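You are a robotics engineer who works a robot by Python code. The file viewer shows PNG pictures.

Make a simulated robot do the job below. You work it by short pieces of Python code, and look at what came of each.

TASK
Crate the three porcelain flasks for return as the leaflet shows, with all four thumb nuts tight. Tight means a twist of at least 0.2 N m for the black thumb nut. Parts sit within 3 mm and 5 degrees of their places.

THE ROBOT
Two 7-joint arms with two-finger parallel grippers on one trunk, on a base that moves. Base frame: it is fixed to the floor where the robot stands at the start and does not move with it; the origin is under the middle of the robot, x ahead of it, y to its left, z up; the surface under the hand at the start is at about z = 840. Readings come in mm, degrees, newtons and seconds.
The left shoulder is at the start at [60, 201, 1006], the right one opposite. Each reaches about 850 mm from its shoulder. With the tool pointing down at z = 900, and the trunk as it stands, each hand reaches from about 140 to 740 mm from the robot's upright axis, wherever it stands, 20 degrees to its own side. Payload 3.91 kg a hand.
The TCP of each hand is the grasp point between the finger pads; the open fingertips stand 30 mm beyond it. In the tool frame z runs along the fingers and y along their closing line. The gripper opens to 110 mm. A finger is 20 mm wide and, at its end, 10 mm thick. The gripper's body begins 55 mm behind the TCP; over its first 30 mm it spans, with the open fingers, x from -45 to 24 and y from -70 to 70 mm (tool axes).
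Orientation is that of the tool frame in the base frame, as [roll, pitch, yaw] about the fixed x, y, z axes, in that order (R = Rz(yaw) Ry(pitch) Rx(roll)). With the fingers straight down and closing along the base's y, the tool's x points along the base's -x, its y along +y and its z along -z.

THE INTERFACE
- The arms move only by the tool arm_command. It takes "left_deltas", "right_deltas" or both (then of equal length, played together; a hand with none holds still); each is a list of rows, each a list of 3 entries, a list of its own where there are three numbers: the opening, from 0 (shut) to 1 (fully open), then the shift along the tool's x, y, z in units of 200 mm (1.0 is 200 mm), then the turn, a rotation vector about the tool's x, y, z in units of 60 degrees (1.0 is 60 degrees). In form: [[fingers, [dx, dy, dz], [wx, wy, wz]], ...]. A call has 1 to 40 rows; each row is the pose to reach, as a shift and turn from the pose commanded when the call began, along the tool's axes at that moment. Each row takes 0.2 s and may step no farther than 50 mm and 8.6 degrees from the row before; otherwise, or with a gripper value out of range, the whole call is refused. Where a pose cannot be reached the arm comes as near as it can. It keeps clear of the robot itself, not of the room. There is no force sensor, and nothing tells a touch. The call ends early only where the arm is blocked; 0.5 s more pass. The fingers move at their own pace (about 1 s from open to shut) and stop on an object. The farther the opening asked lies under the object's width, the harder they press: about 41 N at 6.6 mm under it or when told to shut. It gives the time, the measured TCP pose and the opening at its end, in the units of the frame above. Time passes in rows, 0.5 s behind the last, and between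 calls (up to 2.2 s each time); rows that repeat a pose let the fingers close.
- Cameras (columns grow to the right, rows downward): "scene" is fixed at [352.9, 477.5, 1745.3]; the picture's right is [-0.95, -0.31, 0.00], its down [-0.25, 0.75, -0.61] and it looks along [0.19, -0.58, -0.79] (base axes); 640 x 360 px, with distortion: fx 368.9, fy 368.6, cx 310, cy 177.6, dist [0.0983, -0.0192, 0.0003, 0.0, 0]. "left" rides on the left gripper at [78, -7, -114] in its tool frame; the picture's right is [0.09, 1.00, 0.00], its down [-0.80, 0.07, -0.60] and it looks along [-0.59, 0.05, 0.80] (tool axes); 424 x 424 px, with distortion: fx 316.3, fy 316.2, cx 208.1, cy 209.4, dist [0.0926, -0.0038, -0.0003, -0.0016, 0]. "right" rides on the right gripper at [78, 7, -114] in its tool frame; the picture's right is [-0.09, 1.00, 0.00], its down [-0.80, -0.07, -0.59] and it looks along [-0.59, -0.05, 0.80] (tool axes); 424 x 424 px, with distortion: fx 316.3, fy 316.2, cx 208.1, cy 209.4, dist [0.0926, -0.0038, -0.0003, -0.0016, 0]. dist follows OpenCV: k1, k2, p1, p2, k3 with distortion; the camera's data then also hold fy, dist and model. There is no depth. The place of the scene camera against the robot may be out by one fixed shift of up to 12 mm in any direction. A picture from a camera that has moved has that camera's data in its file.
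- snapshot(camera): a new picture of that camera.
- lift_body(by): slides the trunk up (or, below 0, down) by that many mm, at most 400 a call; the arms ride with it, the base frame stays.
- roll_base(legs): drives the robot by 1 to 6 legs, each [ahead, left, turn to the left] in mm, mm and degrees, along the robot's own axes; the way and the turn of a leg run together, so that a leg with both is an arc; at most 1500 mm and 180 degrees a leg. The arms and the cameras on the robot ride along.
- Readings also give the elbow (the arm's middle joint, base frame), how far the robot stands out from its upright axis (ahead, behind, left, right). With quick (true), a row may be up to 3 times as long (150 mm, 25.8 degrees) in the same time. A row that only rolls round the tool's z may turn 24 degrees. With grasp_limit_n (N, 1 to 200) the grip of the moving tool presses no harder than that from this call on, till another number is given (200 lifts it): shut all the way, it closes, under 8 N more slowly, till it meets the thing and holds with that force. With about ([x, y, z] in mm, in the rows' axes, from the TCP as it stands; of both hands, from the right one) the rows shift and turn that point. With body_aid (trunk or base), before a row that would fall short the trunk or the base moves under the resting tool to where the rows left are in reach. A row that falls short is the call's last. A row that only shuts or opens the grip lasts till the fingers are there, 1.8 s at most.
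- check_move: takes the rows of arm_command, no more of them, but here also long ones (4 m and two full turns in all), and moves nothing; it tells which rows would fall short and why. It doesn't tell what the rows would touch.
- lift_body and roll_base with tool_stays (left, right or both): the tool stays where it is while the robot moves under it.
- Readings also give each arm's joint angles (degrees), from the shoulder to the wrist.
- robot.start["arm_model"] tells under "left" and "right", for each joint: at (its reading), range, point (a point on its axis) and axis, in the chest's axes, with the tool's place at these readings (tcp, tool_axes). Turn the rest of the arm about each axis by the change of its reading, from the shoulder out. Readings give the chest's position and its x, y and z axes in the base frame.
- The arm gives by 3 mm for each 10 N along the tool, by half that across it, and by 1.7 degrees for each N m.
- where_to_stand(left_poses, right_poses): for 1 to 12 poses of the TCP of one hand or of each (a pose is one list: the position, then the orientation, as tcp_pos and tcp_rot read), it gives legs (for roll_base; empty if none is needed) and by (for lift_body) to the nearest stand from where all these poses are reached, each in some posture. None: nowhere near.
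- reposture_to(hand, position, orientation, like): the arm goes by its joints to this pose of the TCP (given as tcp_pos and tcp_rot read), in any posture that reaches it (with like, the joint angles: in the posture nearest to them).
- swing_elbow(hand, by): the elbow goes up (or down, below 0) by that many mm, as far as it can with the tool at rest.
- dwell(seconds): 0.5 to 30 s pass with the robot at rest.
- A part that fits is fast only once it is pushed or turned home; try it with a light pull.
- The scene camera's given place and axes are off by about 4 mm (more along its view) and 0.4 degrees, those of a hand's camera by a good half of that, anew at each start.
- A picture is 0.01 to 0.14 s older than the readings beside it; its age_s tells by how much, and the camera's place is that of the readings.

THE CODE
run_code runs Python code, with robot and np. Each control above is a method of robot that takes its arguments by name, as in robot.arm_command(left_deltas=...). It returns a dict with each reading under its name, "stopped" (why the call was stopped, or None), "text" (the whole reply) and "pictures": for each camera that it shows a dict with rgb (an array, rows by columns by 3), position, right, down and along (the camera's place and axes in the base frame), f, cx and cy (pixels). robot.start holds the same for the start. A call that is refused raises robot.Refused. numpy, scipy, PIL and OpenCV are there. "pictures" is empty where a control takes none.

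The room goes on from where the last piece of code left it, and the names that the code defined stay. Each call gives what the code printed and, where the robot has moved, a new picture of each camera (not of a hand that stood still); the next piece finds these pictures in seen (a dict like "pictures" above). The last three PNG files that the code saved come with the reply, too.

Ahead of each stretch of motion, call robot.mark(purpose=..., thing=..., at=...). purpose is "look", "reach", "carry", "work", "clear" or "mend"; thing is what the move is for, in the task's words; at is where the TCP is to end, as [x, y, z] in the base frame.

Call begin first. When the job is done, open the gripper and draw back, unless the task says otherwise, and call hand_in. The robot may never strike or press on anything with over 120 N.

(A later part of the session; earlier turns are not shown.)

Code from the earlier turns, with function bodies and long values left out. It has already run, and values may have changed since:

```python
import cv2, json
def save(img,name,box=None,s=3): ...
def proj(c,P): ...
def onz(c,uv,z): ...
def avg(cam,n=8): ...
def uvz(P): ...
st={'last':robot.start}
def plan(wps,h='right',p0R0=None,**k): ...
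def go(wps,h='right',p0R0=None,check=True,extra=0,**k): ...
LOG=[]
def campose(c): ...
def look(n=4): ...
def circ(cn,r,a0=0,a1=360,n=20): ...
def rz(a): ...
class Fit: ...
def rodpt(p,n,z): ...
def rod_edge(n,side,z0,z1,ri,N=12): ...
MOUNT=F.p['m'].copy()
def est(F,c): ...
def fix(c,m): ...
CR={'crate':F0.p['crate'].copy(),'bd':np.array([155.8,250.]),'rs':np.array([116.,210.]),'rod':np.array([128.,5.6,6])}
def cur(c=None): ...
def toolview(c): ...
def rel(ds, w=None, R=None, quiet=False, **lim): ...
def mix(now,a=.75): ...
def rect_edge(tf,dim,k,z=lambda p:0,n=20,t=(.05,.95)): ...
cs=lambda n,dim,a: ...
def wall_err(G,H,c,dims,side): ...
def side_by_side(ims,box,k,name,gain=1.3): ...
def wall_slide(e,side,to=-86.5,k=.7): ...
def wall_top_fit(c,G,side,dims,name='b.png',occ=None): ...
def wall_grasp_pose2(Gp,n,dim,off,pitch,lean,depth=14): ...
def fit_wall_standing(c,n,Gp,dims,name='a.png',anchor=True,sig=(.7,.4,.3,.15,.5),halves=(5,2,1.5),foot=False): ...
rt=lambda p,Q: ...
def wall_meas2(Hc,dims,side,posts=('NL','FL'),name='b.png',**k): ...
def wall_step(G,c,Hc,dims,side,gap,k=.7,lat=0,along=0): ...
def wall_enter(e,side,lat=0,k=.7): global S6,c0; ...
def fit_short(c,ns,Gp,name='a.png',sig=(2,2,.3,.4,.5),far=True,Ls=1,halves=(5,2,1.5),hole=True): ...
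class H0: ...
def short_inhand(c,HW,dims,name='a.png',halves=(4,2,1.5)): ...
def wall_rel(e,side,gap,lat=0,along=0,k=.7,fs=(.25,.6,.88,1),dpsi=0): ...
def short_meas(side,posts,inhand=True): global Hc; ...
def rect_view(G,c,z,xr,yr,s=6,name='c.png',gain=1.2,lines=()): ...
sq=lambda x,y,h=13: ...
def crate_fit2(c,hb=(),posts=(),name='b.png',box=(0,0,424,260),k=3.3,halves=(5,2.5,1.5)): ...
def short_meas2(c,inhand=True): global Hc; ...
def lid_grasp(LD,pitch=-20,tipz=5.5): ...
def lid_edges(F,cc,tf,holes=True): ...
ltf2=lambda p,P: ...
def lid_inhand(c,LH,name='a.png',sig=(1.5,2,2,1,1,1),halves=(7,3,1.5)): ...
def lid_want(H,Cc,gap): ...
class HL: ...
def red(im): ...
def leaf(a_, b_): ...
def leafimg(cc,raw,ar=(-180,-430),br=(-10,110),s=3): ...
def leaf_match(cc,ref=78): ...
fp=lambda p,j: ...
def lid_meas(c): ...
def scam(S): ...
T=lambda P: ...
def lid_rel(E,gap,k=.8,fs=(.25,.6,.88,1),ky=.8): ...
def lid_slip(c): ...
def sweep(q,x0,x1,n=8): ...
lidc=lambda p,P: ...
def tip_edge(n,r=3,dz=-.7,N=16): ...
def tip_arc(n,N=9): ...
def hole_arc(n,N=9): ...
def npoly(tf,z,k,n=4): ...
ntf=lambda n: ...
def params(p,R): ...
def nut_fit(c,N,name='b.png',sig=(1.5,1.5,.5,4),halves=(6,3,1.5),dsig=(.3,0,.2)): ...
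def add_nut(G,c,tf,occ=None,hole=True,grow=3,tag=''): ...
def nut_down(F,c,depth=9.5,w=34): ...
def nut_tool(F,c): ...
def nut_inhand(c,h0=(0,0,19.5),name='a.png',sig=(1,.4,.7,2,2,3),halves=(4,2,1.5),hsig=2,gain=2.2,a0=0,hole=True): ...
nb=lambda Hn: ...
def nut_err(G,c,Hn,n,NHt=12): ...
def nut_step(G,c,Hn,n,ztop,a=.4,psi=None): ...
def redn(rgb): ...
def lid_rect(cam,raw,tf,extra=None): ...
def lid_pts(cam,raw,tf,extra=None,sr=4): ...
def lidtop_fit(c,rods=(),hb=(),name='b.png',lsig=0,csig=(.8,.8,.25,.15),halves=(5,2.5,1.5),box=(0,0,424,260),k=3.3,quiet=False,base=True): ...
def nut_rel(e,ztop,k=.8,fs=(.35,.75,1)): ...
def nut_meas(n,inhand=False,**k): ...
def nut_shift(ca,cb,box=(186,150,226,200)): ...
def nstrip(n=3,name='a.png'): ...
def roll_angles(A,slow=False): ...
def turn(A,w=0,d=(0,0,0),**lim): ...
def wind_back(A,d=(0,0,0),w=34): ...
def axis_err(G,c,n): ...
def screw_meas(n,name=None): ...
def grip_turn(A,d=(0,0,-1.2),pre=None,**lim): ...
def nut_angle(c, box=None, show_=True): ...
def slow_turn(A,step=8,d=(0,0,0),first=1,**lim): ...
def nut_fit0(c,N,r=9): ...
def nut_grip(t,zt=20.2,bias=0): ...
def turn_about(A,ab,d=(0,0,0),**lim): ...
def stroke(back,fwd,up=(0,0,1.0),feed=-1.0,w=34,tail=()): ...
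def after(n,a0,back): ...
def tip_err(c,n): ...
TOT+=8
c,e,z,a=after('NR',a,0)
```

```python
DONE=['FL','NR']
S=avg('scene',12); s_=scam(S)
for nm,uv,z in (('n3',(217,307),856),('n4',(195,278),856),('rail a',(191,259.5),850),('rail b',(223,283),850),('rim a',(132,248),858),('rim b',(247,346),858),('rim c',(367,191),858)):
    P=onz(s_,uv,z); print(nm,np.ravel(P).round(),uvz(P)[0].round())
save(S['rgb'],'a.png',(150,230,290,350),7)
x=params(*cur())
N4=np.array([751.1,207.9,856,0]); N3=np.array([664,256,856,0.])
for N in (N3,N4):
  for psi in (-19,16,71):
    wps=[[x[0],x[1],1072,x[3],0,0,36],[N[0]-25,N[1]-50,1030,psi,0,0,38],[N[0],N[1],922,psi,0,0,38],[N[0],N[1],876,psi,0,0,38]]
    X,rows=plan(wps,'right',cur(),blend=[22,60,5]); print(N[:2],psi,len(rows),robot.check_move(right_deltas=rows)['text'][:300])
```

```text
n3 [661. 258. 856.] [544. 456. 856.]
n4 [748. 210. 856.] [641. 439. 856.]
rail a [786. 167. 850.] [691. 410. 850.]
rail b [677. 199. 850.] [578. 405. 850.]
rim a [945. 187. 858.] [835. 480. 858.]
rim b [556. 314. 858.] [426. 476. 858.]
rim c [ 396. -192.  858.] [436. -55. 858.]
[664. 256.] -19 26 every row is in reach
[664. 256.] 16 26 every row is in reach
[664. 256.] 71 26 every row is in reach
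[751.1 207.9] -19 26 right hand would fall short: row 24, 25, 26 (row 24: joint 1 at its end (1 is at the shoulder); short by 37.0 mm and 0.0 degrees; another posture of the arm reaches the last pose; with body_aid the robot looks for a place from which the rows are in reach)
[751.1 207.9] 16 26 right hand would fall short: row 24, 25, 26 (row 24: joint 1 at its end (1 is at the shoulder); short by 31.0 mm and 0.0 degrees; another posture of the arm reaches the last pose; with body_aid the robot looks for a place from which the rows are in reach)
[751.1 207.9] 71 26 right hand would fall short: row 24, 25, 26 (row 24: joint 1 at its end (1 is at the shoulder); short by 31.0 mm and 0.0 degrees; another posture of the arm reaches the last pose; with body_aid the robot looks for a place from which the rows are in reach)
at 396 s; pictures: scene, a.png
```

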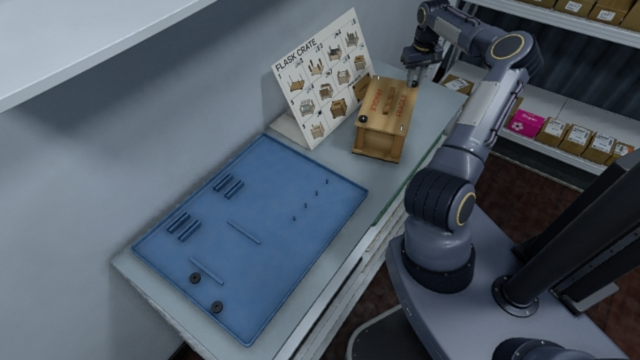

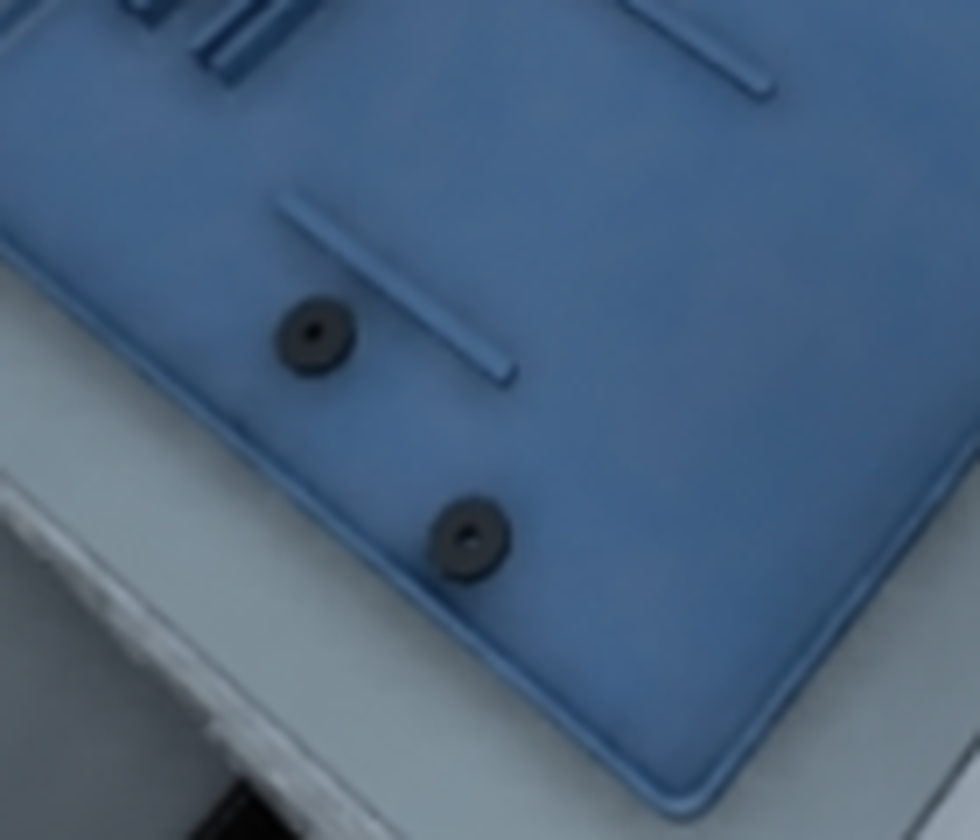

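```python
robot.mark(purpose='clear',thing='second thumb nut',at=[343,-562,1060])
rel([[0,0,0]],w=36); c=look(6); print('lag after release %.2f'%(.5*(params(*campose(c))[3]+params(*c['tcp'])[3])-st['cmd'][3]))
x=params(*cur()); N3=np.array([664,256,856,0.]); psi=71.3
robot.mark(purpose='reach',thing='third thumb nut',at=[664,256,876])
wps=[[x[0],x[1],1075,x[3],0,0,36],[N3[0]-25,N3[1]-50,1030,psi,0,0,38],[N3[0],N3[1],922,psi,0,0,38]]
go(wps,p0R0=cur(),blend=[22,60],extra=1)
c=look(8); F=nut_fit0(c,N3,r=11); t,a=nut_tool(F,c)
```

```text
right t 396.6 p [ 342.5 -563.5 1013.9] psi -57.90 z-axis [ 0.11 -0.17] w 35.8 q [-18.5, -54.9, -97.6, 61.3, -52.4, 80.4, 3.9] stopped None chest [56.2, 76.5, 1117.7]
cam-derived [ 340.77 -564.71 1012.23  -57.99    0.24   -0.06] read [ 342.5 -563.5 1013.9  -57.9    0.2   -0. ]
lag after release 0.06
right t 402.9 p [665.4 255.5 925.3] psi 71.30 z-axis [0.   0.32] w 37.6 q [-11.2, 53.1, -38.0, 78.1, 13.1, 51.2, -46.7] stopped None chest [56.5, 78.6, 1115.4]
cam-derived [665.   256.64 924.65  71.21   0.26  -0.05] read [665.4 255.5 925.3  71.3   0.3   0.1]
n [666.37 254.86 855.95  -7.5 ] +- [0.73 0.76 0.39 2.56]
nd [26.42 13.5   6.91] +- [0.17 0.   0.08]
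nut top in tool [ 1.5  -1.89 68.92] flat angle 11.3
at 403 s; pictures: scene, right, b.png
```

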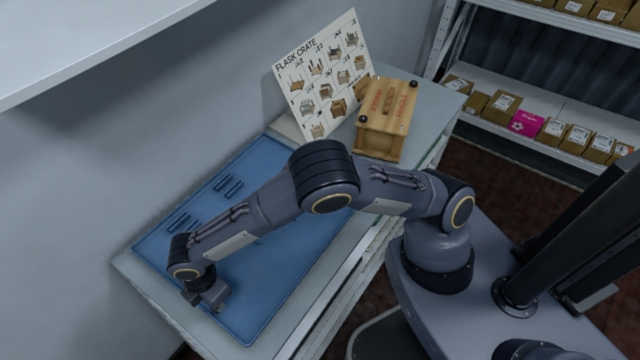

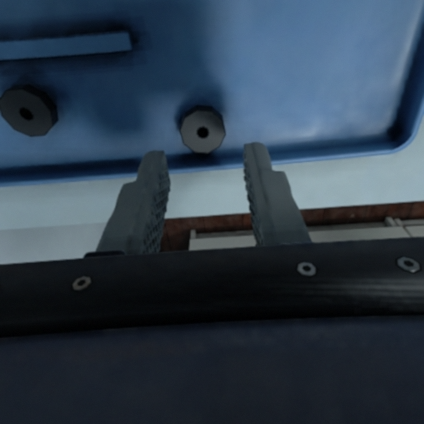

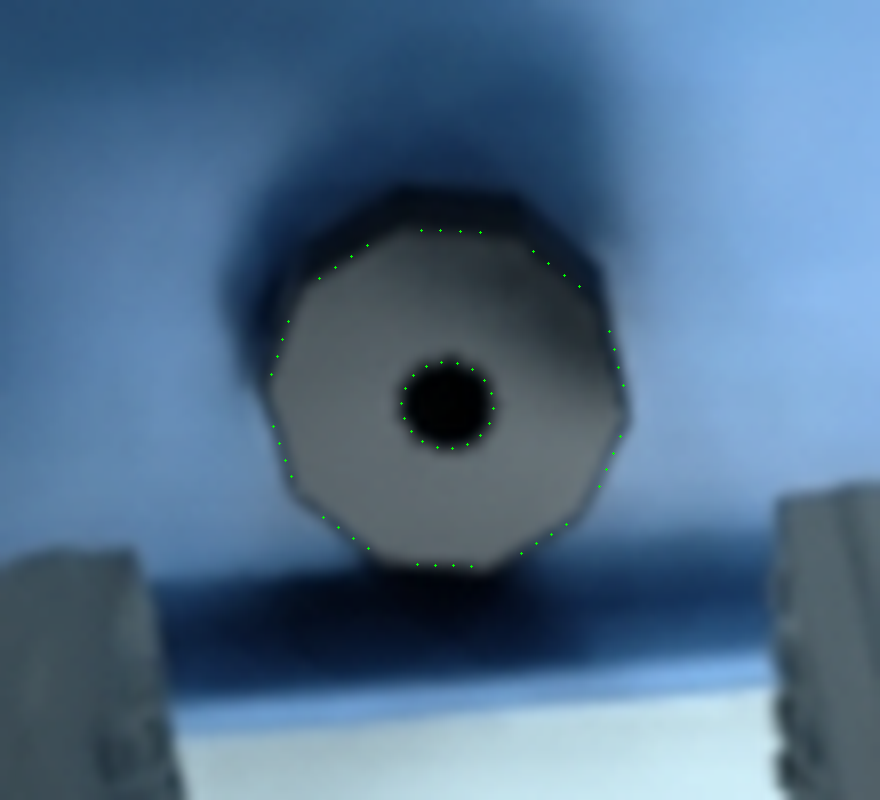

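```python
cc=F.cam(0); N3=F.p['n'].copy()
print('rim foot/top from nut',uvz(onz(cc,(172,155),844))[0,1]-uvz(N3[:3])[0,1],uvz(onz(cc,(172,170),859))[0,1]-uvz(N3[:3])[0,1])
F4=nut_fit0(c,N4,r=9); N4=F4.p['n'].copy()
def nut_down(F,c,depth=9.7,w=34):
    N=F.p['n']; psi=st['cmd'][3]
    go([[N[0],N[1],N[2]+30+10,psi,0,0,w+2],[N[0],N[1],N[2]+30-depth,psi,0,0,w]],p0R0=mix(est(F,c),.45),blend=5,v=14)
nut_down(F,c)
c=look(8); F=nut_fit(c,N3,sig=(1,1,.4,2)); t,a=nut_tool(F,c)
```

```text
rim foot/top from nut 19.381983157673176 22.473378079512315
n [754.29 205.67 855.96  37.04] +- [0.83 0.73 0.39 2.55]
nd [26.53 13.5   6.81] +- [0.17 0.   0.09]
right t 404.3 p [667.6 255.9 877.9] psi 71.50 z-axis [0.13 0.06] w 34.7 q [-7.8, 57.9, -35.8, 77.3, 14.1, 46.6, -47.5] stopped None chest [56.6, 78.7, 1115.4]
cam-derived [666.67 256.38 878.05  71.29   0.18   0.  ] read [667.6 255.9 877.9  71.5   0.1  -0.1]
n [666.13 255.23 855.89  -8.84] +- [0.64 0.67 0.39 1.47]
nd [26.36 13.5   7.03] +- [0.17 0.   0.08]
00[4]-0.61 01[4]0.30 02[4]-0.03 03[4]0.14 04[4]-0.26 05[4]-0.01 06[4]0.24 07[4]0.21 08[4]0.27 09[4]0.01 0h[6]0.19 0h[6]-0.11 0h[6]-0.01
nut top in tool [ 1.17  0.37 22.37] flat angle 9.9
at 404 s; pictures: scene, right, b.png
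```

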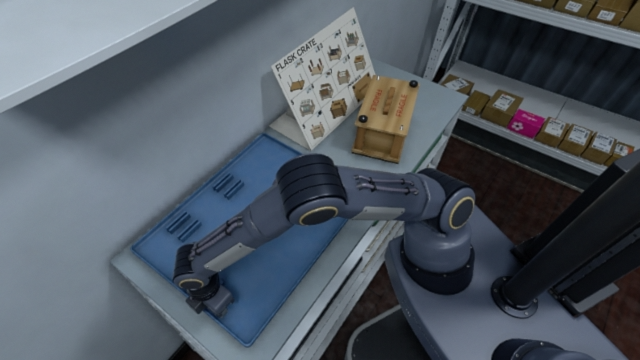

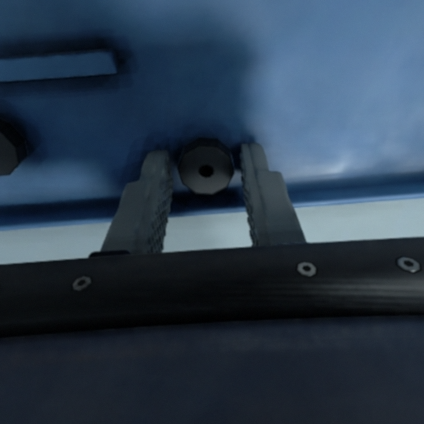

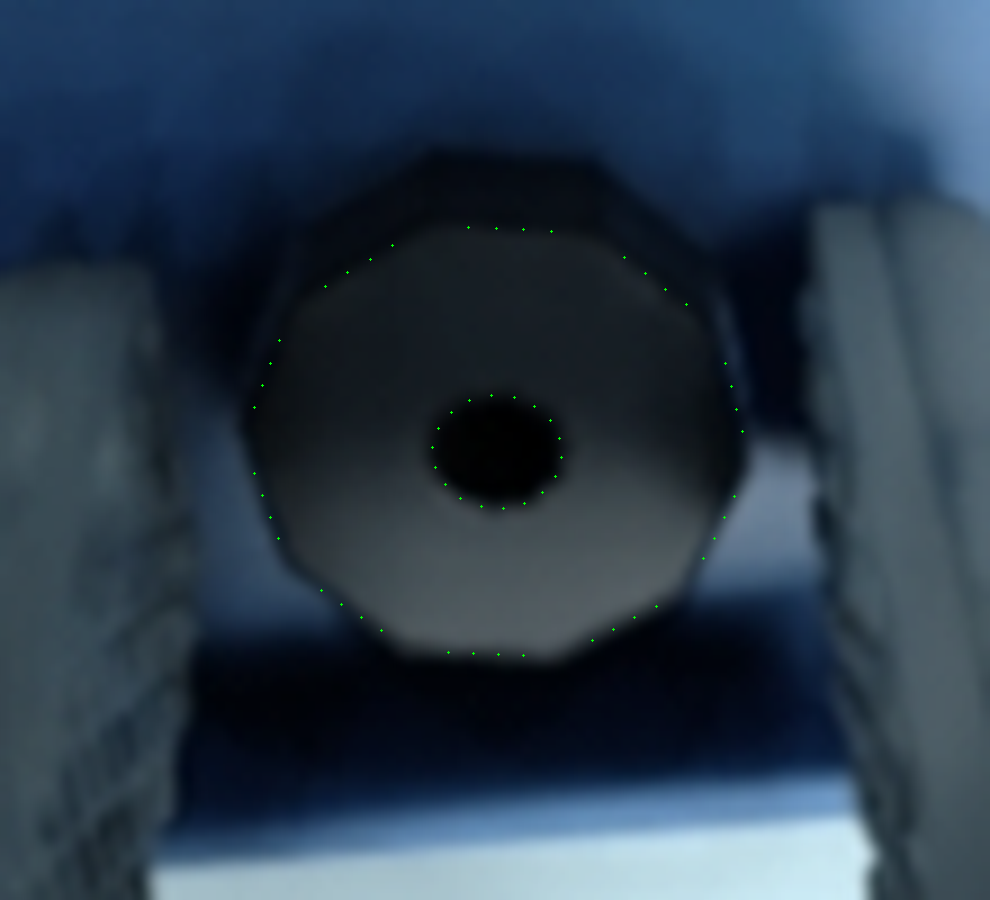

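```python
nut_grip(t,zt=20.6)
c=look(6); rp=rodpt(CR,'FR',128); x=params(*cur())
robot.mark(purpose='carry',thing='third thumb nut',at=[float(a) for a in (rp+[0,0,22]).round()])
wps=[[x[0],x[1],905,x[3],0,0,0],[x[0]-25,x[1]-50,1020,x[3]+3,0,0,0],[500,-280,1072,98,0,0,0],[rp[0]+3,rp[1]+25,1070,118,0,0,0],[rp[0],rp[1],1059,118,0,0,0]]
go(wps,p0R0=cur(),blend=[5,60,100,10],v=42,extra=1)
c=look(8); Hn=nut_inhand(c,h0=(0,0,20),hsig=.1,sig=(1,.4,.5,1,1,8),a0=-10)
G=lidtop_fit(c,('FR',),hb=nb(Hn),lsig=(.4,.4,.1,.15),halves=(6,3,1.5)); e=nut_err(G,c,Hn,'FR')
```

```text
right t 405.4 p [667.  254.5 875.9] psi 71.50 z-axis [ 0.09 -0.03] w 23.5 q [-7.7, 58.0, -35.7, 77.4, 14.0, 46.5, -47.5] stopped None chest [56.5, 78.6, 1115.4]
cam-derived [666.35 255.41 875.93  71.38   0.17  -0.  ] read [667.  254.5 875.9  71.5  -0.   -0.1]
right t 411.4 p [ 457.3 -560.7 1059.5] psi 118.10 z-axis [-0.13 -0.18] w 23.5 q [-36.6, -52.2, -95.4, 46.1, -57.2, 91.7, -165.5] stopped None chest [56.6, 75.2, 1115.9]
cam-derived [ 457.28 -559.59 1060.12  118.09   -0.11    0.21] read [ 457.3 -560.7 1059.5  118.1   -0.1    0.2]
h [ 0.7   0.01 19.67  0.66  1.07 -6.6 ] +- [0.23 0.06 0.4  0.63 0.53 1.18]
nd [26.71  8.7   7.15] +- [0.1  0.09 0.1 ]
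0b1[4]-0.07 0t1[4]0.65 0b2[5]-0.16 0t2[5]0.50 0b3[5]-0.06 0t3[5]0.64 0f6[4]-0.13 0f7[5]-0.25 0f8[5]0.02 0f9[1]0.05 0h[6]-0.37 0h[6]0.13 0h[6]0.23
crate [ 402.54 -457.49  864.84   -0.66] +- [0.58 0.58 0.24 0.11]
lr [ -0.18  -0.24 114.11   0.33] +- [0.21 0.19 0.1  0.1 ]
0e0[10]-0.02 0e2[6]-0.01 0e3[50]0.01 0tFR[7]0.23 0hFR[9]-0.17 0rFR[3]0.04 0rFR[5]-0.27
letters []
nut top rel. rod tip [-3.12  3.47 47.49] axis lean [-0.97  0.76] tool [ 455.94 -558.98 1060.    118.08   -0.1     0.22]
at 411 s; pictures: scene, right, a.png, b.png
```

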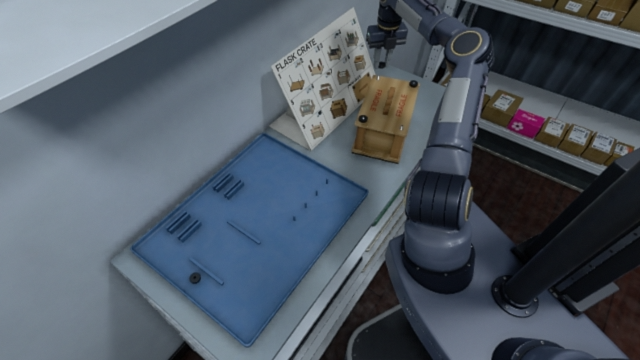

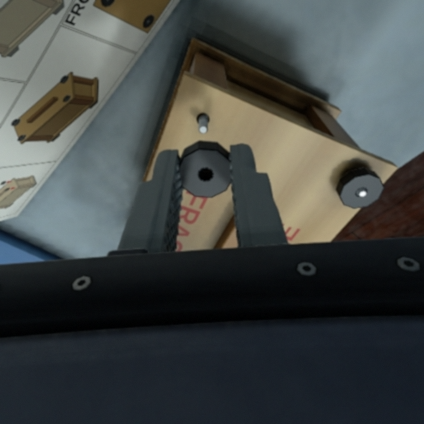

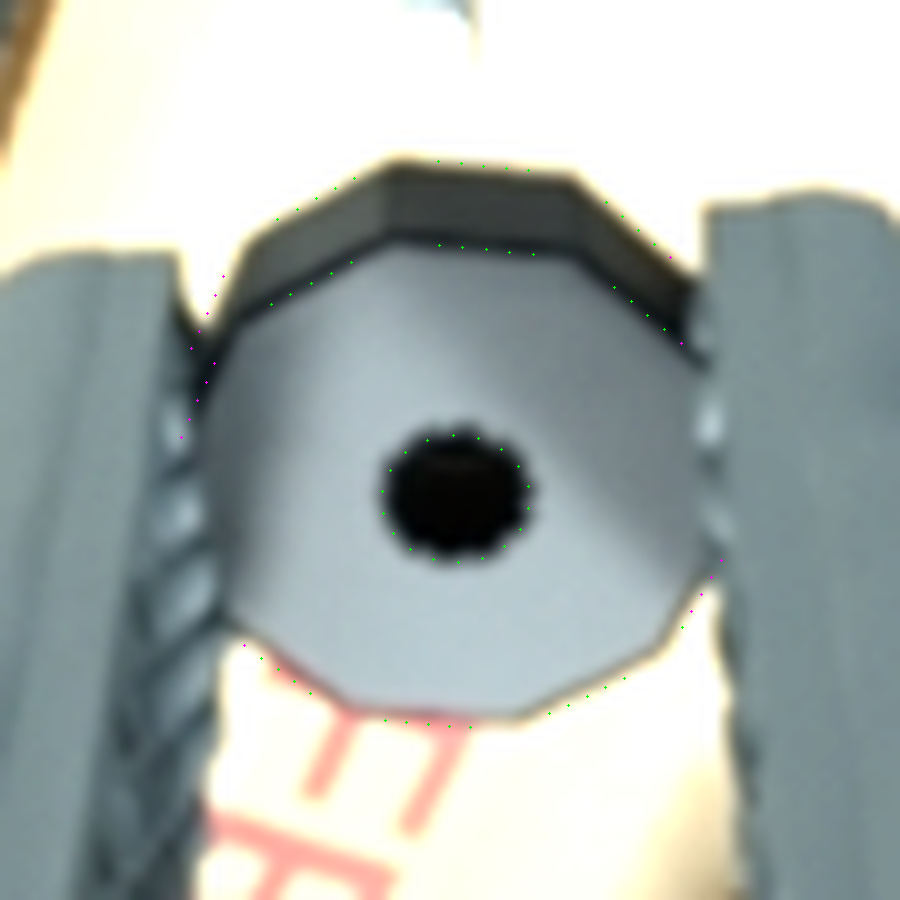

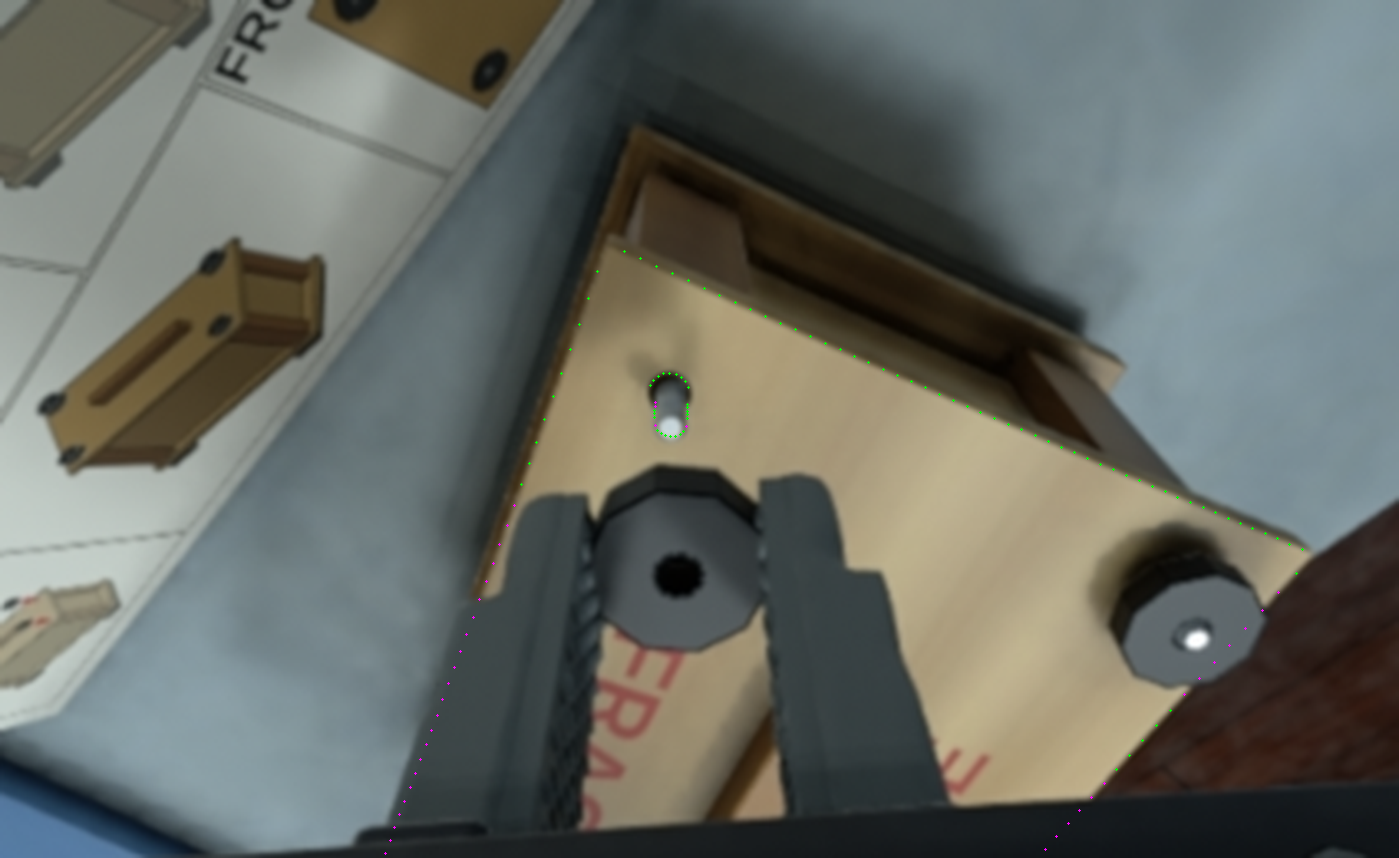

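```python
Hn.p['h'][3:5]=0; Hn.p['h'][0]=.55; LR=G.p['lr'].copy(); CR['crate']=np.array([402.0,-457.3,864.83,-.7])
nut_step(G,c,Hn,'FR',16,a=.35,psi=117)
c,G,e=nut_meas('FR'); cA=c
```

```text
right t 412.7 p [ 460.3 -563.9 1028.4] psi 117.10 z-axis [-0.22 -0.  ] w 23.5 q [-37.5, -54.8, -96.6, 47.3, -58.5, 88.8, -163.7] stopped None chest [56.6, 75.2, 1115.9]
cam-derived [ 460.7  -563.03 1027.68  116.91    0.08    0.21] read [ 460.3 -563.9 1028.4  117.1    0.1    0.2]
nut top rel. rod tip [-0.89  0.84 15.6 ] axis lean [0.23 0.01] tool [ 459.23 -562.3  1028.06  116.92    0.09    0.22]
crate [ 403.43 -458.01  864.79   -0.62] pts 0
at 413 s; pictures: scene, right, b.png
```

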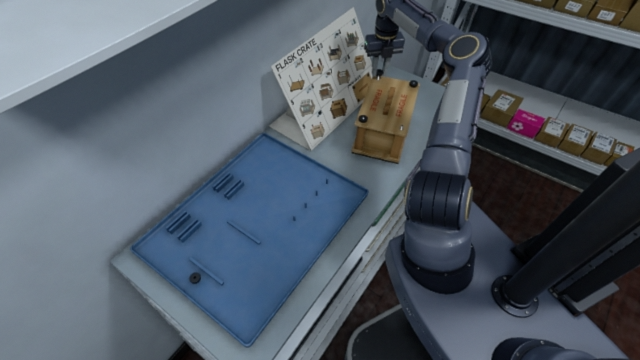

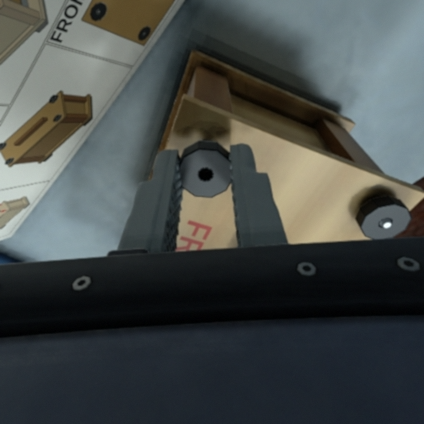

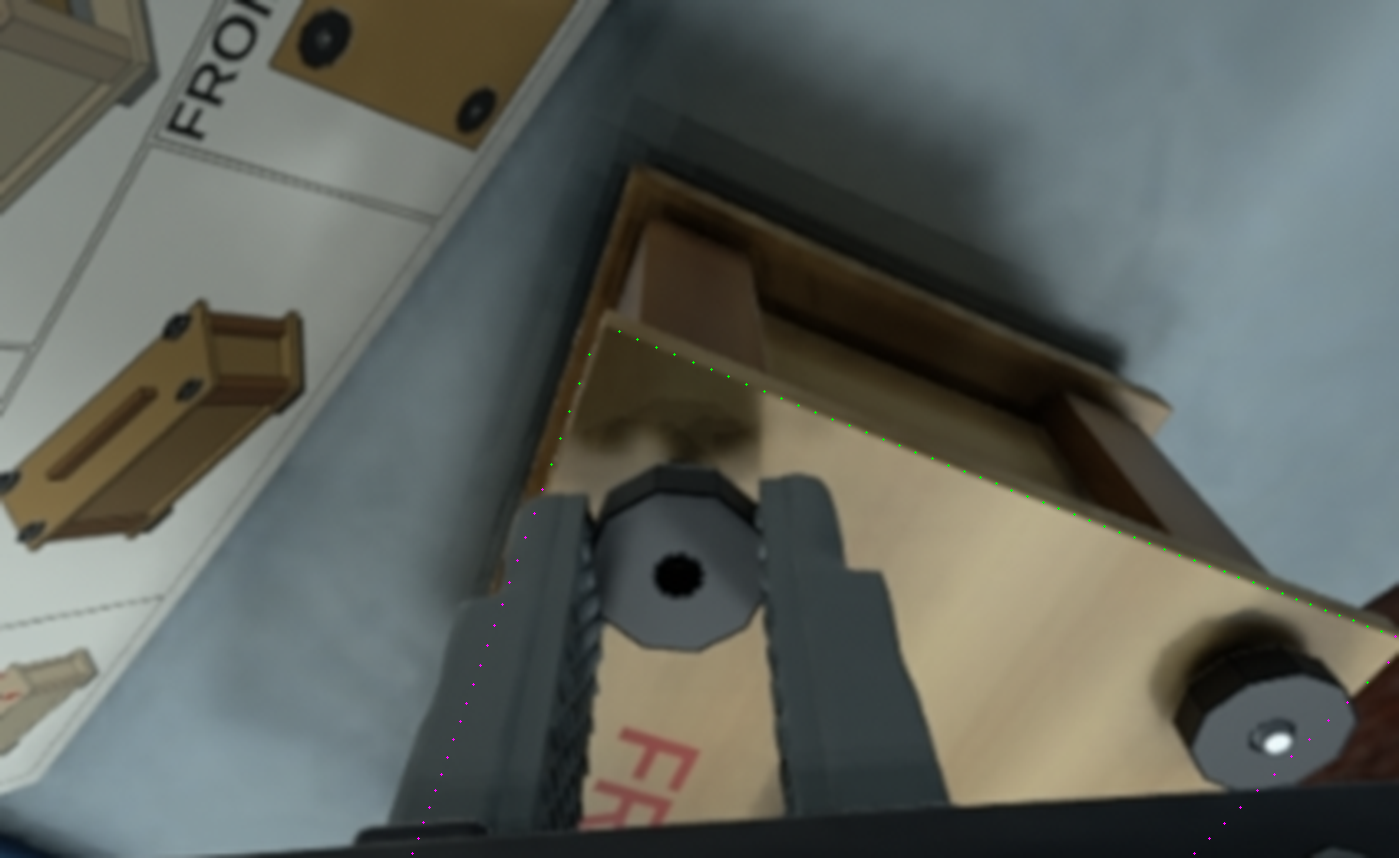

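```python
def bright(c,u,r=4):
    im=c['rgb'].astype(float).mean(2); sm=cv2.GaussianBlur(im,(0,0),1.5); x0,y0=int(round(u[0]))-r,int(round(u[1]))-r; sub=sm[y0:y0+2*r+1,x0:x0+2*r+1]; k=np.unravel_index(sub.argmax(),sub.shape); y,x=y0+k[0],x0+k[1]
    w=im[y-6:y+7,x-6:x+7]; th=.5*(w.max()+np.median(w)); m=np.clip((w-th)/(w.max()-th)*4+.5,0,1); yy,xx=np.mgrid[-6:7,-6:7]; return np.array([x+(m*xx).sum()/m.sum(),y+(m*yy).sum()/m.sum()])
def lidtop_fit2(c,rods=(),hb=(),name='b.png',tips=(),lsig=0,csig=(.8,.8,.25,.15),halves=(4,2,1.3),box=(0,0,424,260),k=3.3,quiet=False):
    G=Fit(); G.view(c,.8,.05)
    for n,v in CR.items(): G.par(n,v,0)
    G.par('crate',CR['crate'],csig); G.par('lr',LR,lsig); G.par('ld',[250,156,210,116],0)
    pc,Rc_=campose(c); hbw=[np.array(b)@Rc_.T+pc for b in hb]+[np.r_[circ(rodpt(CR,n,114),14.5),circ(rodpt(CR,n,128),14.5)] for n in DONE]; oc=lambda p:hbw
    cp=G.cam(0)['position']; cl=rz(CR['crate'][3]+90).T@(cp-lidc(G.p,[[0,0,0]])[0]); out=[-cl[1]-78,cl[0]-125,cl[1]-78,-cl[0]-125]
    for k_ in range(4):
        sep=out[k_]*8/cl[2]*316/cl[2]
        if sep<=0 or sep>4: G.edge(c,rect_edge(lidc,'ld',k_,n=50,t=(.02,.98)),tag='e%d'%k_,occ=oc)
        if sep>0: G.edge(c,rect_edge(lidc,'ld',k_,z=lambda p:-8,n=50,t=(.02,.98)),tag='u%d'%k_,occ=oc,sig=.3 if sep>4 else .7)
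    for n in rods:
        G.edge(c,tip_arc(n),tag='t'+n,occ=oc,sig=.4); G.edge(c,hole_arc(n),tag='h'+n,occ=oc,sig=.4)
        for s_ in (-1,1): G.edge(c,rod_edge(n,s_,119,126,2,5),tag='r'+n,sig=.4,occ=oc)
    for it,hs in enumerate((halves[:1],halves[1:])):
        G.Pt=[]
        for P,uv in lid_pts(G.cam(0),c,lambda P:lidc(G.p,P),hbw): G.point(c,(lambda P:lambda p:lidc(p,[P])[0])(P),uv,.25)
        for n in tips: G.point(c,(lambda n:lambda p:rodpt(p,n,128))(n),bright(c,proj(G.cam(0),rodpt(G.p,n,128))[0]),.25)
        G.solve(hs)
    if not quiet: G.report(['crate','lr'],edges=True); print('points',[np.round(proj(G.cam(0),fn(G.p))[0]-uv,1).tolist() for i,fn,uv,sg in G.Pt])
    if name: G.draw(c,name,box,k)
    return G
G=lidtop_fit2(LOG[-2],('FR',),hb=nb(Hn),tips=('FR','NR'),lsig=(.4,.4,.1,.15),name='a.png'); LR=G.p['lr'].copy()
G=lidtop_fit2(c,(),hb=nb(Hn),tips=('NR',)); e=nut_err(G,c,Hn,'FR')
```

```text
crate [ 402.59 -457.5   864.89   -0.44] +- [0.58 0.58 0.24 0.09]
lr [  0.34  -0.85 114.     0.24] +- [0.21 0.17 0.1  0.1 ]
0u0[10]0.42 0e2[7]0.28 0u3[37]0.05 0tFR[4]1.03 0hFR[9]-0.15 0rFR[3]-0.10 0rFR[5]-0.27
points [[0.2, -0.5], [-0.7, -0.2]]
crate [ 402.69 -457.71  864.8    -0.56] +- [0.59 0.57 0.24 0.07]
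0u0[3]-0.88 0e3[49]0.08 0u3[45]-0.03
points [[-0.1, 0.2]]
nut top rel. rod tip [ 0.49  0.17 15.54] axis lean [0.23 0.02] tool [ 459.99 -562.6  1028.01  116.9     0.09    0.22]
at 413 s; pictures: a.png, b.png
```

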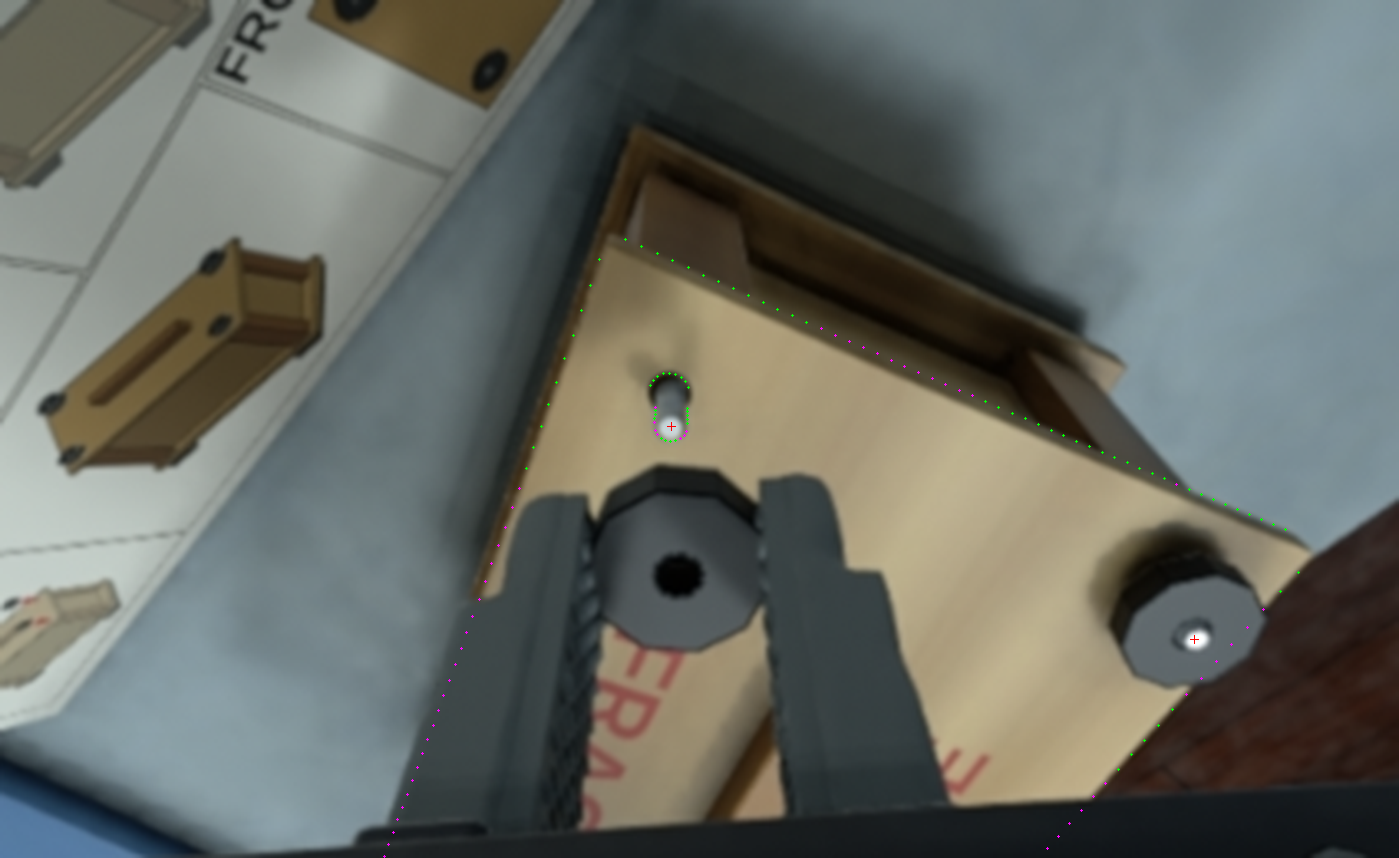

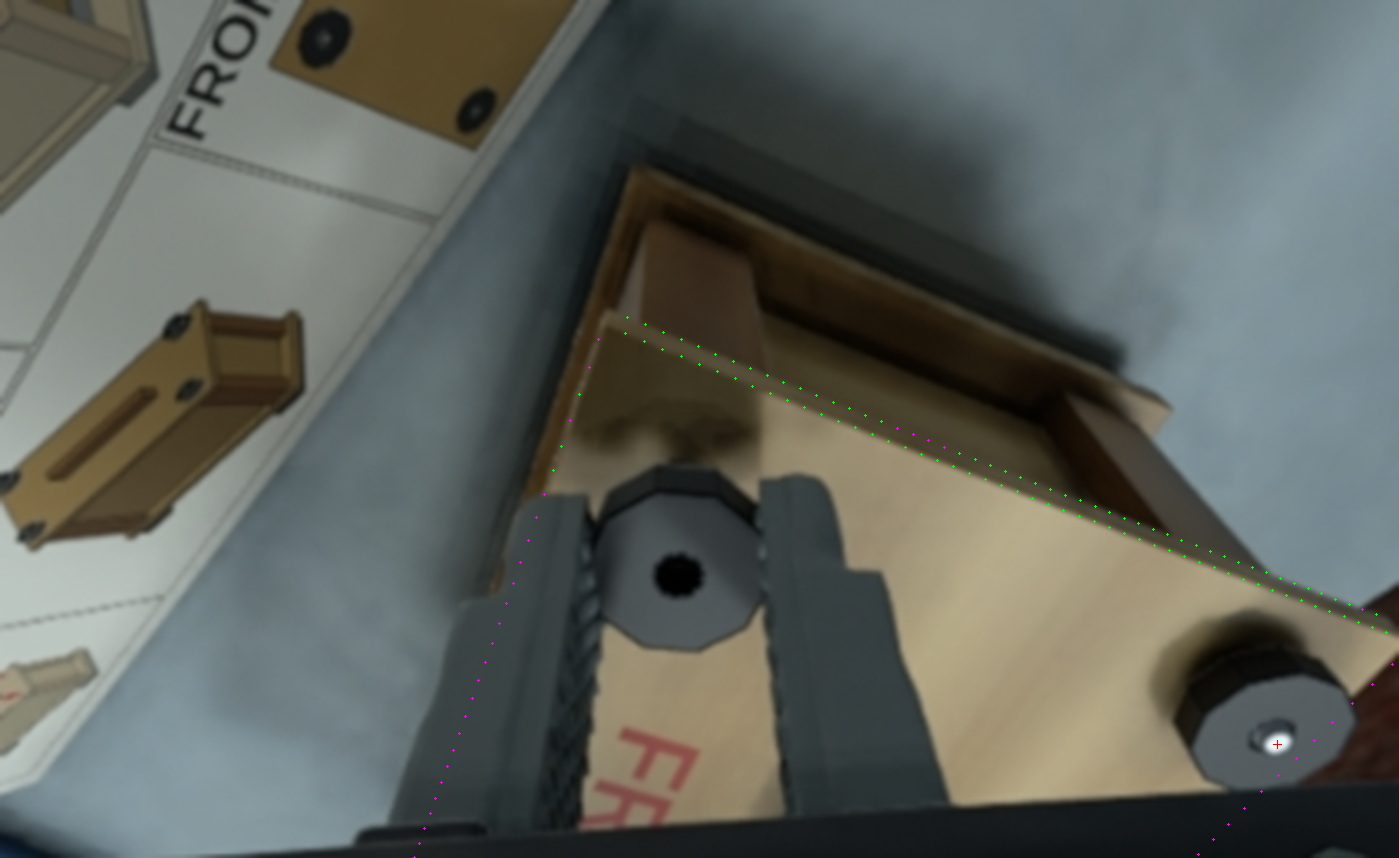

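```python
CR['crate']=np.array([402.6,-457.6,864.83,-.54]); e=np.array([.1,.35,e[2]])
nut_rel(e,-.2,k=.7,fs=(.1,.22,.36,.52,.7,.87,1))
c=look(8); G=lidtop_fit2(c,(),hb=nb(Hn),quiet=True,name=None); e=nut_err(G,c,Hn,'FR'); print(nut_shift(cA,c),st['cmd']); nstrip(2); a=nut_angle(c,show_=False)
```

```text
right t 414.3 p [ 459.7 -563.6 1016. ] psi 117.10 z-axis [-0.18  0.13] w 23.5 q [-37.7, -55.9, -97.1, 48.2, -59.0, 87.5, -163.3] stopped None chest [56.8, 76.5, 1116.5]
cam-derived [ 458.34 -563.26 1015.17  117.07    0.2     0.07] read [ 459.7 -563.6 1016.   117.1    0.2    0.1]
nut top rel. rod tip [0.72 0.33 2.74] axis lean [ 0.15 -0.16] tool [ 459.33 -562.77 1015.24  117.04    0.21    0.06]
[0.02 0.11 0.45] [ 459.02 -562.9  1012.77  117.      0.      0.      0.  ]
nut in hand [1.4  0.04] angle -6.7 +- 1.2 (cw from above) [(np.float64(0.1), np.float64(-6.7)), (np.float64(0.17), np.float64(-7.8)), (np.float64(0.1), np.float64(-6.8))]
at 414 s; pictures: scene, right, a.png
```

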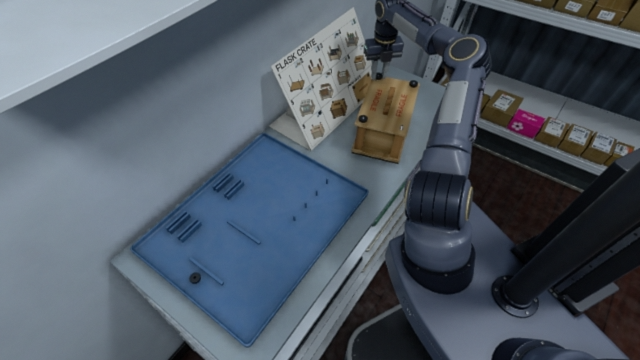

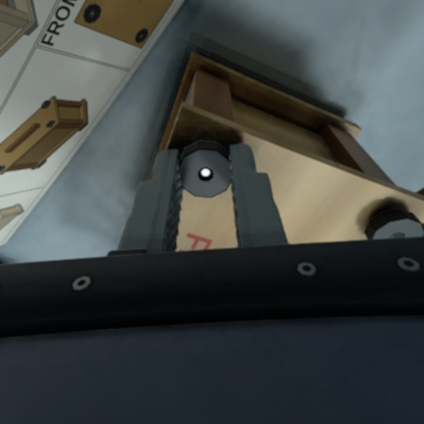

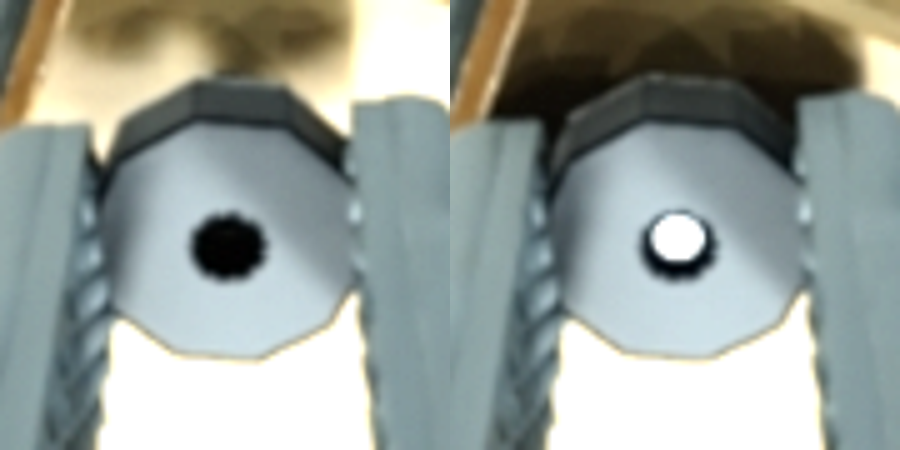

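```python
robot.mark(purpose='work',thing='third thumb nut',at=[459,-563,1012])
turn_about(344,np.array([.35,0,0.]),d=(0,0,-.5)); TOT=344
c,e,z,a=after('FR',a,0)
```

```text
right t 418.1 p [ 460.7 -564.2 1015.1] psi 132.70 z-axis [-0.01 -0.14] w 23.5 q [-43.8, -44.6, -130.2, 48.5, -28.9, 77.8, 171.3] stopped None chest [55.3, 76.1, 1114.7]
cam-derived [ 458.46 -562.77 1012.87 -227.23    0.05   -0.04] read [ 460.7 -564.2 1015.1 -227.3   -0.1    0.1]
tip px [205.1 173.2] rod in tool [ 0.54 -0.01] axis rel rod [-0.38  0.39] tips above lid 5.1 cmd [ 458.9 -563.  1012.3 -227. ]
nut in hand [1.28 0.06] angle -6.1 +- 1.2 (cw from above) [(np.float64(0.13), np.float64(-6.1)), (np.float64(0.37), np.float64(-16.8)), (np.float64(0.14), np.float64(-6.2))]
slip -0.6 wrist lag -0.26 total 344
at 418 s; pictures: scene, right, a.png
```

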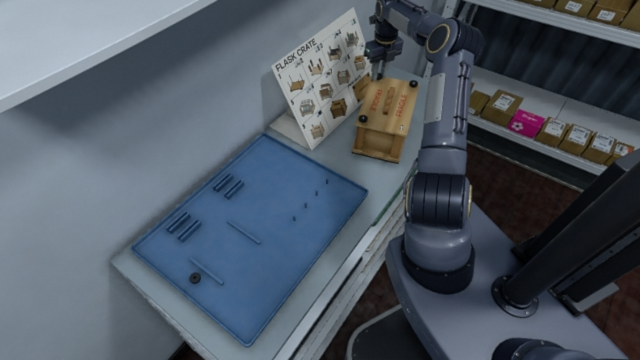

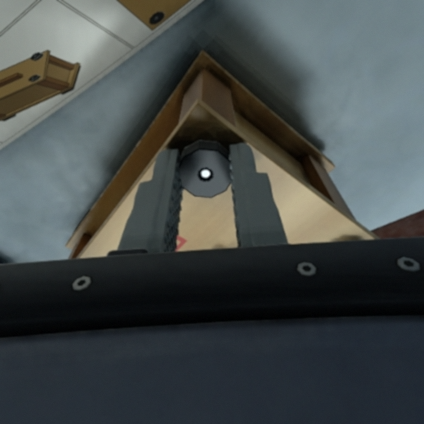

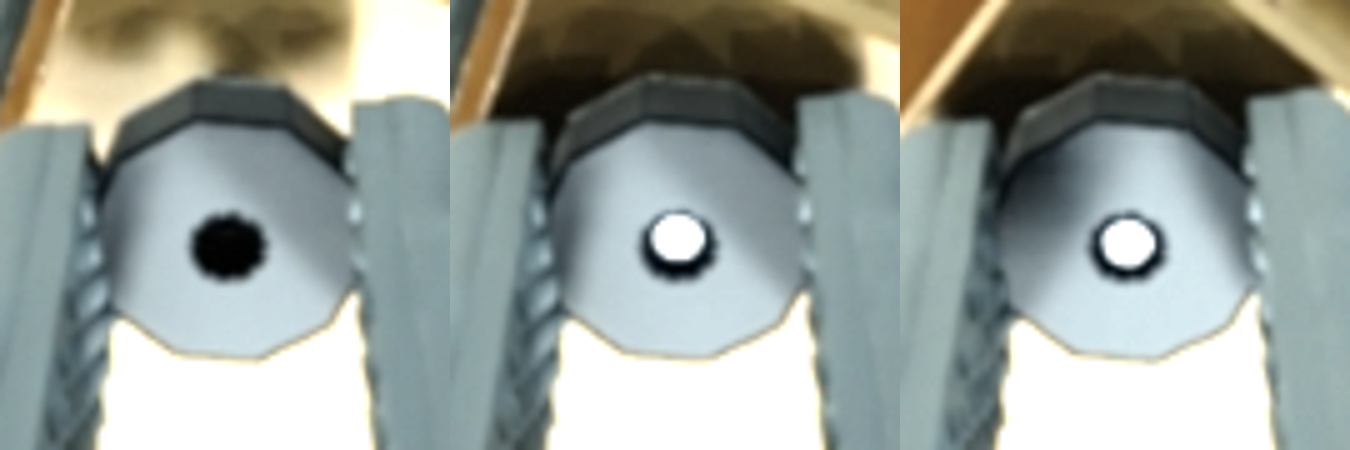

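```python
stroke(315,310,up=(.2,-.2,1.8),feed=-.9); TOT+=310
c,e,z,a=after('FR',a,315)
if 2.5<z-1008.9<6.5 and np.linalg.norm(e)<1.6:
    stroke(315,310,up=(-.5*e[0],-.5*e[1],float(np.clip(1013.3-z,-1,1))*.7+.9),feed=-.9); TOT+=310
    c,e,z,a=after('FR',a,315)
```

```text
right t 426.5 p [ 459.6 -565.7 1014.5] psi 137.90 z-axis [0.2  0.22] w 23.4 q [-43.5, -45.5, -128.0, 47.9, -30.9, 78.7, 166.8] stopped None chest [55.2, 76.0, 1115.1]
cam-derived [ 459.24 -563.22 1014.29 -222.13    0.12   -0.2 ] read [ 459.6 -565.7 1014.5 -222.1   -0.    -0.3]
tip px [205.2 174.5] rod in tool [-0.4  -0.05] axis rel rod [ 0.26 -0.31] tips above lid 5.5 cmd [ 459.1 -563.2 1013.2 -222. ]
nut in hand [1.03 0.15] angle -14.1 +- 1.1 (cw from above) [(np.float64(0.08), np.float64(-14.1)), (np.float64(0.09), np.float64(-14.4)), (np.float64(0.08), np.float64(-14.3))]
slip -1.0 wrist lag -0.12 total 654
right t 435.0 p [ 460.8 -565.7 1012.6] psi 142.70 z-axis [0.2 0.1] w 23.4 q [-43.0, -45.9, -126.7, 48.2, -31.9, 78.5, 162.4] stopped None chest [57.3, 76.7, 1117.0]
cam-derived [ 460.03 -564.05 1011.69 -217.18   -0.03   -0.17] read [ 460.8 -565.7 1012.6 -217.3   -0.1   -0.2]
tip px [205.3 177.6] rod in tool [-0.83 -0.  ] axis rel rod [ 0.66 -0.5 ] tips above lid 3.2 cmd [ 459.  -563.  1012.5 -217. ]
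nut in hand [-0.26  0.05] angle 12.0 +- 1.1 (cw from above) [(np.float64(0.1), np.float64(12.0)), (np.float64(0.1), np.float64(12.2)), (np.float64(0.1), np.float64(12.3))]
slip 0.8 wrist lag -0.24 total 964
at 435 s; pictures: scene, right, a.png
```

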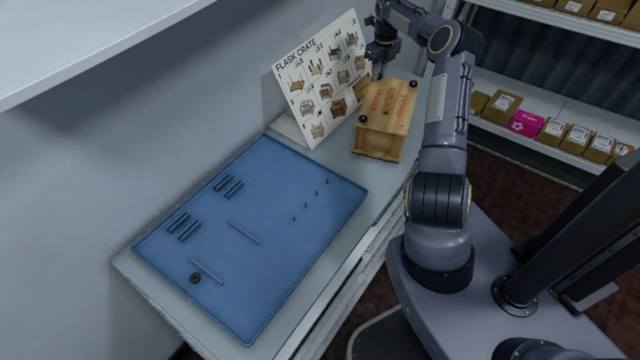

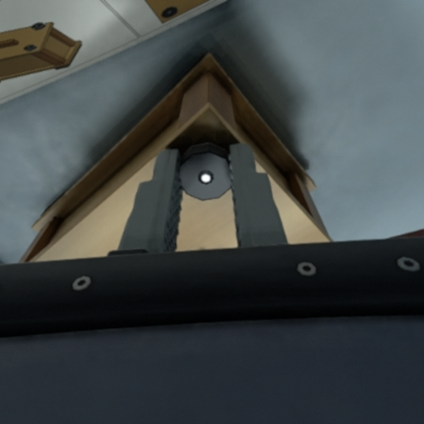

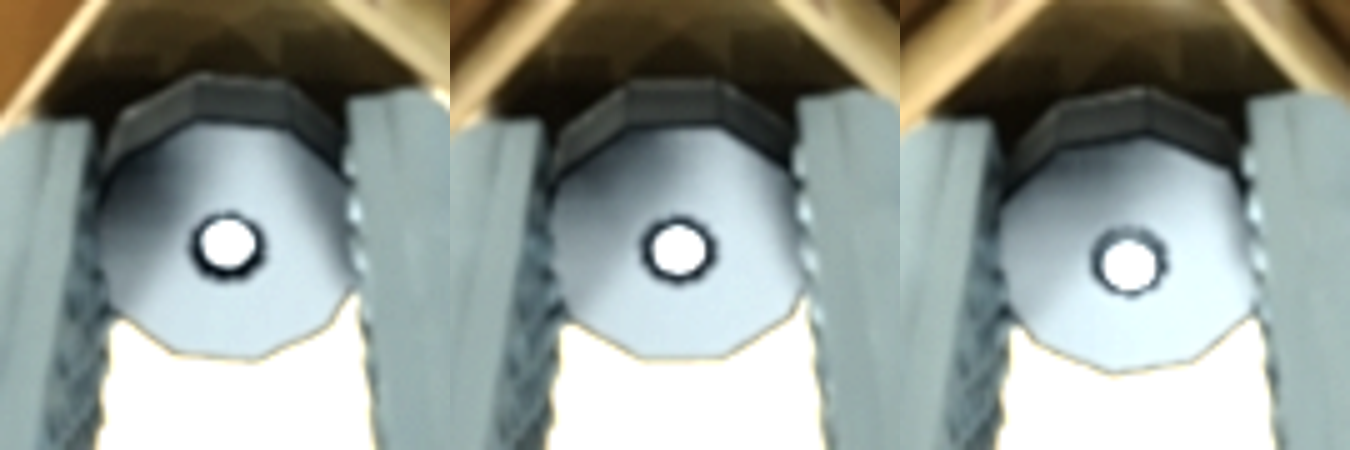

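```python
stroke(315,315,up=(-.4,.3,1.3),feed=-.9); TOT+=315
c,e,z,a=after('FR',a,315)
if 2<z-1008.9<6.5 and np.linalg.norm(e)<1.8:
    stroke(270,156,up=(-.4*e[0],-.4*e[1],float(np.clip(1013-z,-1,1))*.6+.6),feed=-.6,tail=(8,16,23,29,35,40)); TOT+=196
    c,e,z,a=after('FR',a,270)
```

```text
right t 443.7 p [ 461.2 -563.1 1012.7] psi 142.70 z-axis [ 0.1 -0.2] w 23.4 q [-42.3, -46.3, -124.6, 48.5, -33.7, 78.7, 163.2] stopped None chest [55.9, 75.9, 1115.9]
cam-derived [ 458.82 -563.15 1012.8  -217.27   -0.15   -0.01] read [ 461.2 -563.1 1012.7 -217.3   -0.2    0.1]
tip px [205.2 174.8] rod in tool [0.36 0.02] axis rel rod [-0.27  0.24] tips above lid 3.9 cmd [ 458.6 -562.7 1012.9 -217. ]
nut in hand [1.76 0.18] angle 4.0 +- 1.1 (cw from above) [(np.float64(0.1), np.float64(3.8)), (np.float64(0.1), np.float64(4.0)), (np.float64(0.11), np.float64(3.7))]
slip -0.9 wrist lag -0.29 total 1279
right t 451.5 p [ 459.5 -565.8 1013.1] psi -142.30 z-axis [-0.24  0.32] w 23.5 q [-40.0, -49.8, -113.9, 47.9, -43.4, 82.0, 91.5] stopped None chest [56.1, 75.9, 1116.0]
cam-derived [ 457.28 -563.17 1013.54 -142.39    0.14   -0.36] read [ 459.5 -565.8 1013.1 -142.3   -0.    -0.4]
tip px [203.1 167.9] rod in tool [ 3.91 -0.64] axis rel rod [-2.7 -2.9] tips above lid 4.4 cmd [ 458.7 -562.8 1013.  -143. ]
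nut in hand [2.8  0.33] angle -17.2 +- 1.3 (cw from above) [(np.float64(0.34), np.float64(-17.2)), (np.float64(0.34), np.float64(-16.9)), (np.float64(0.35), np.float64(-16.8))]
slip 3.1 wrist lag 0.66 total 1475
at 451 s; pictures: scene, right, a.png
```

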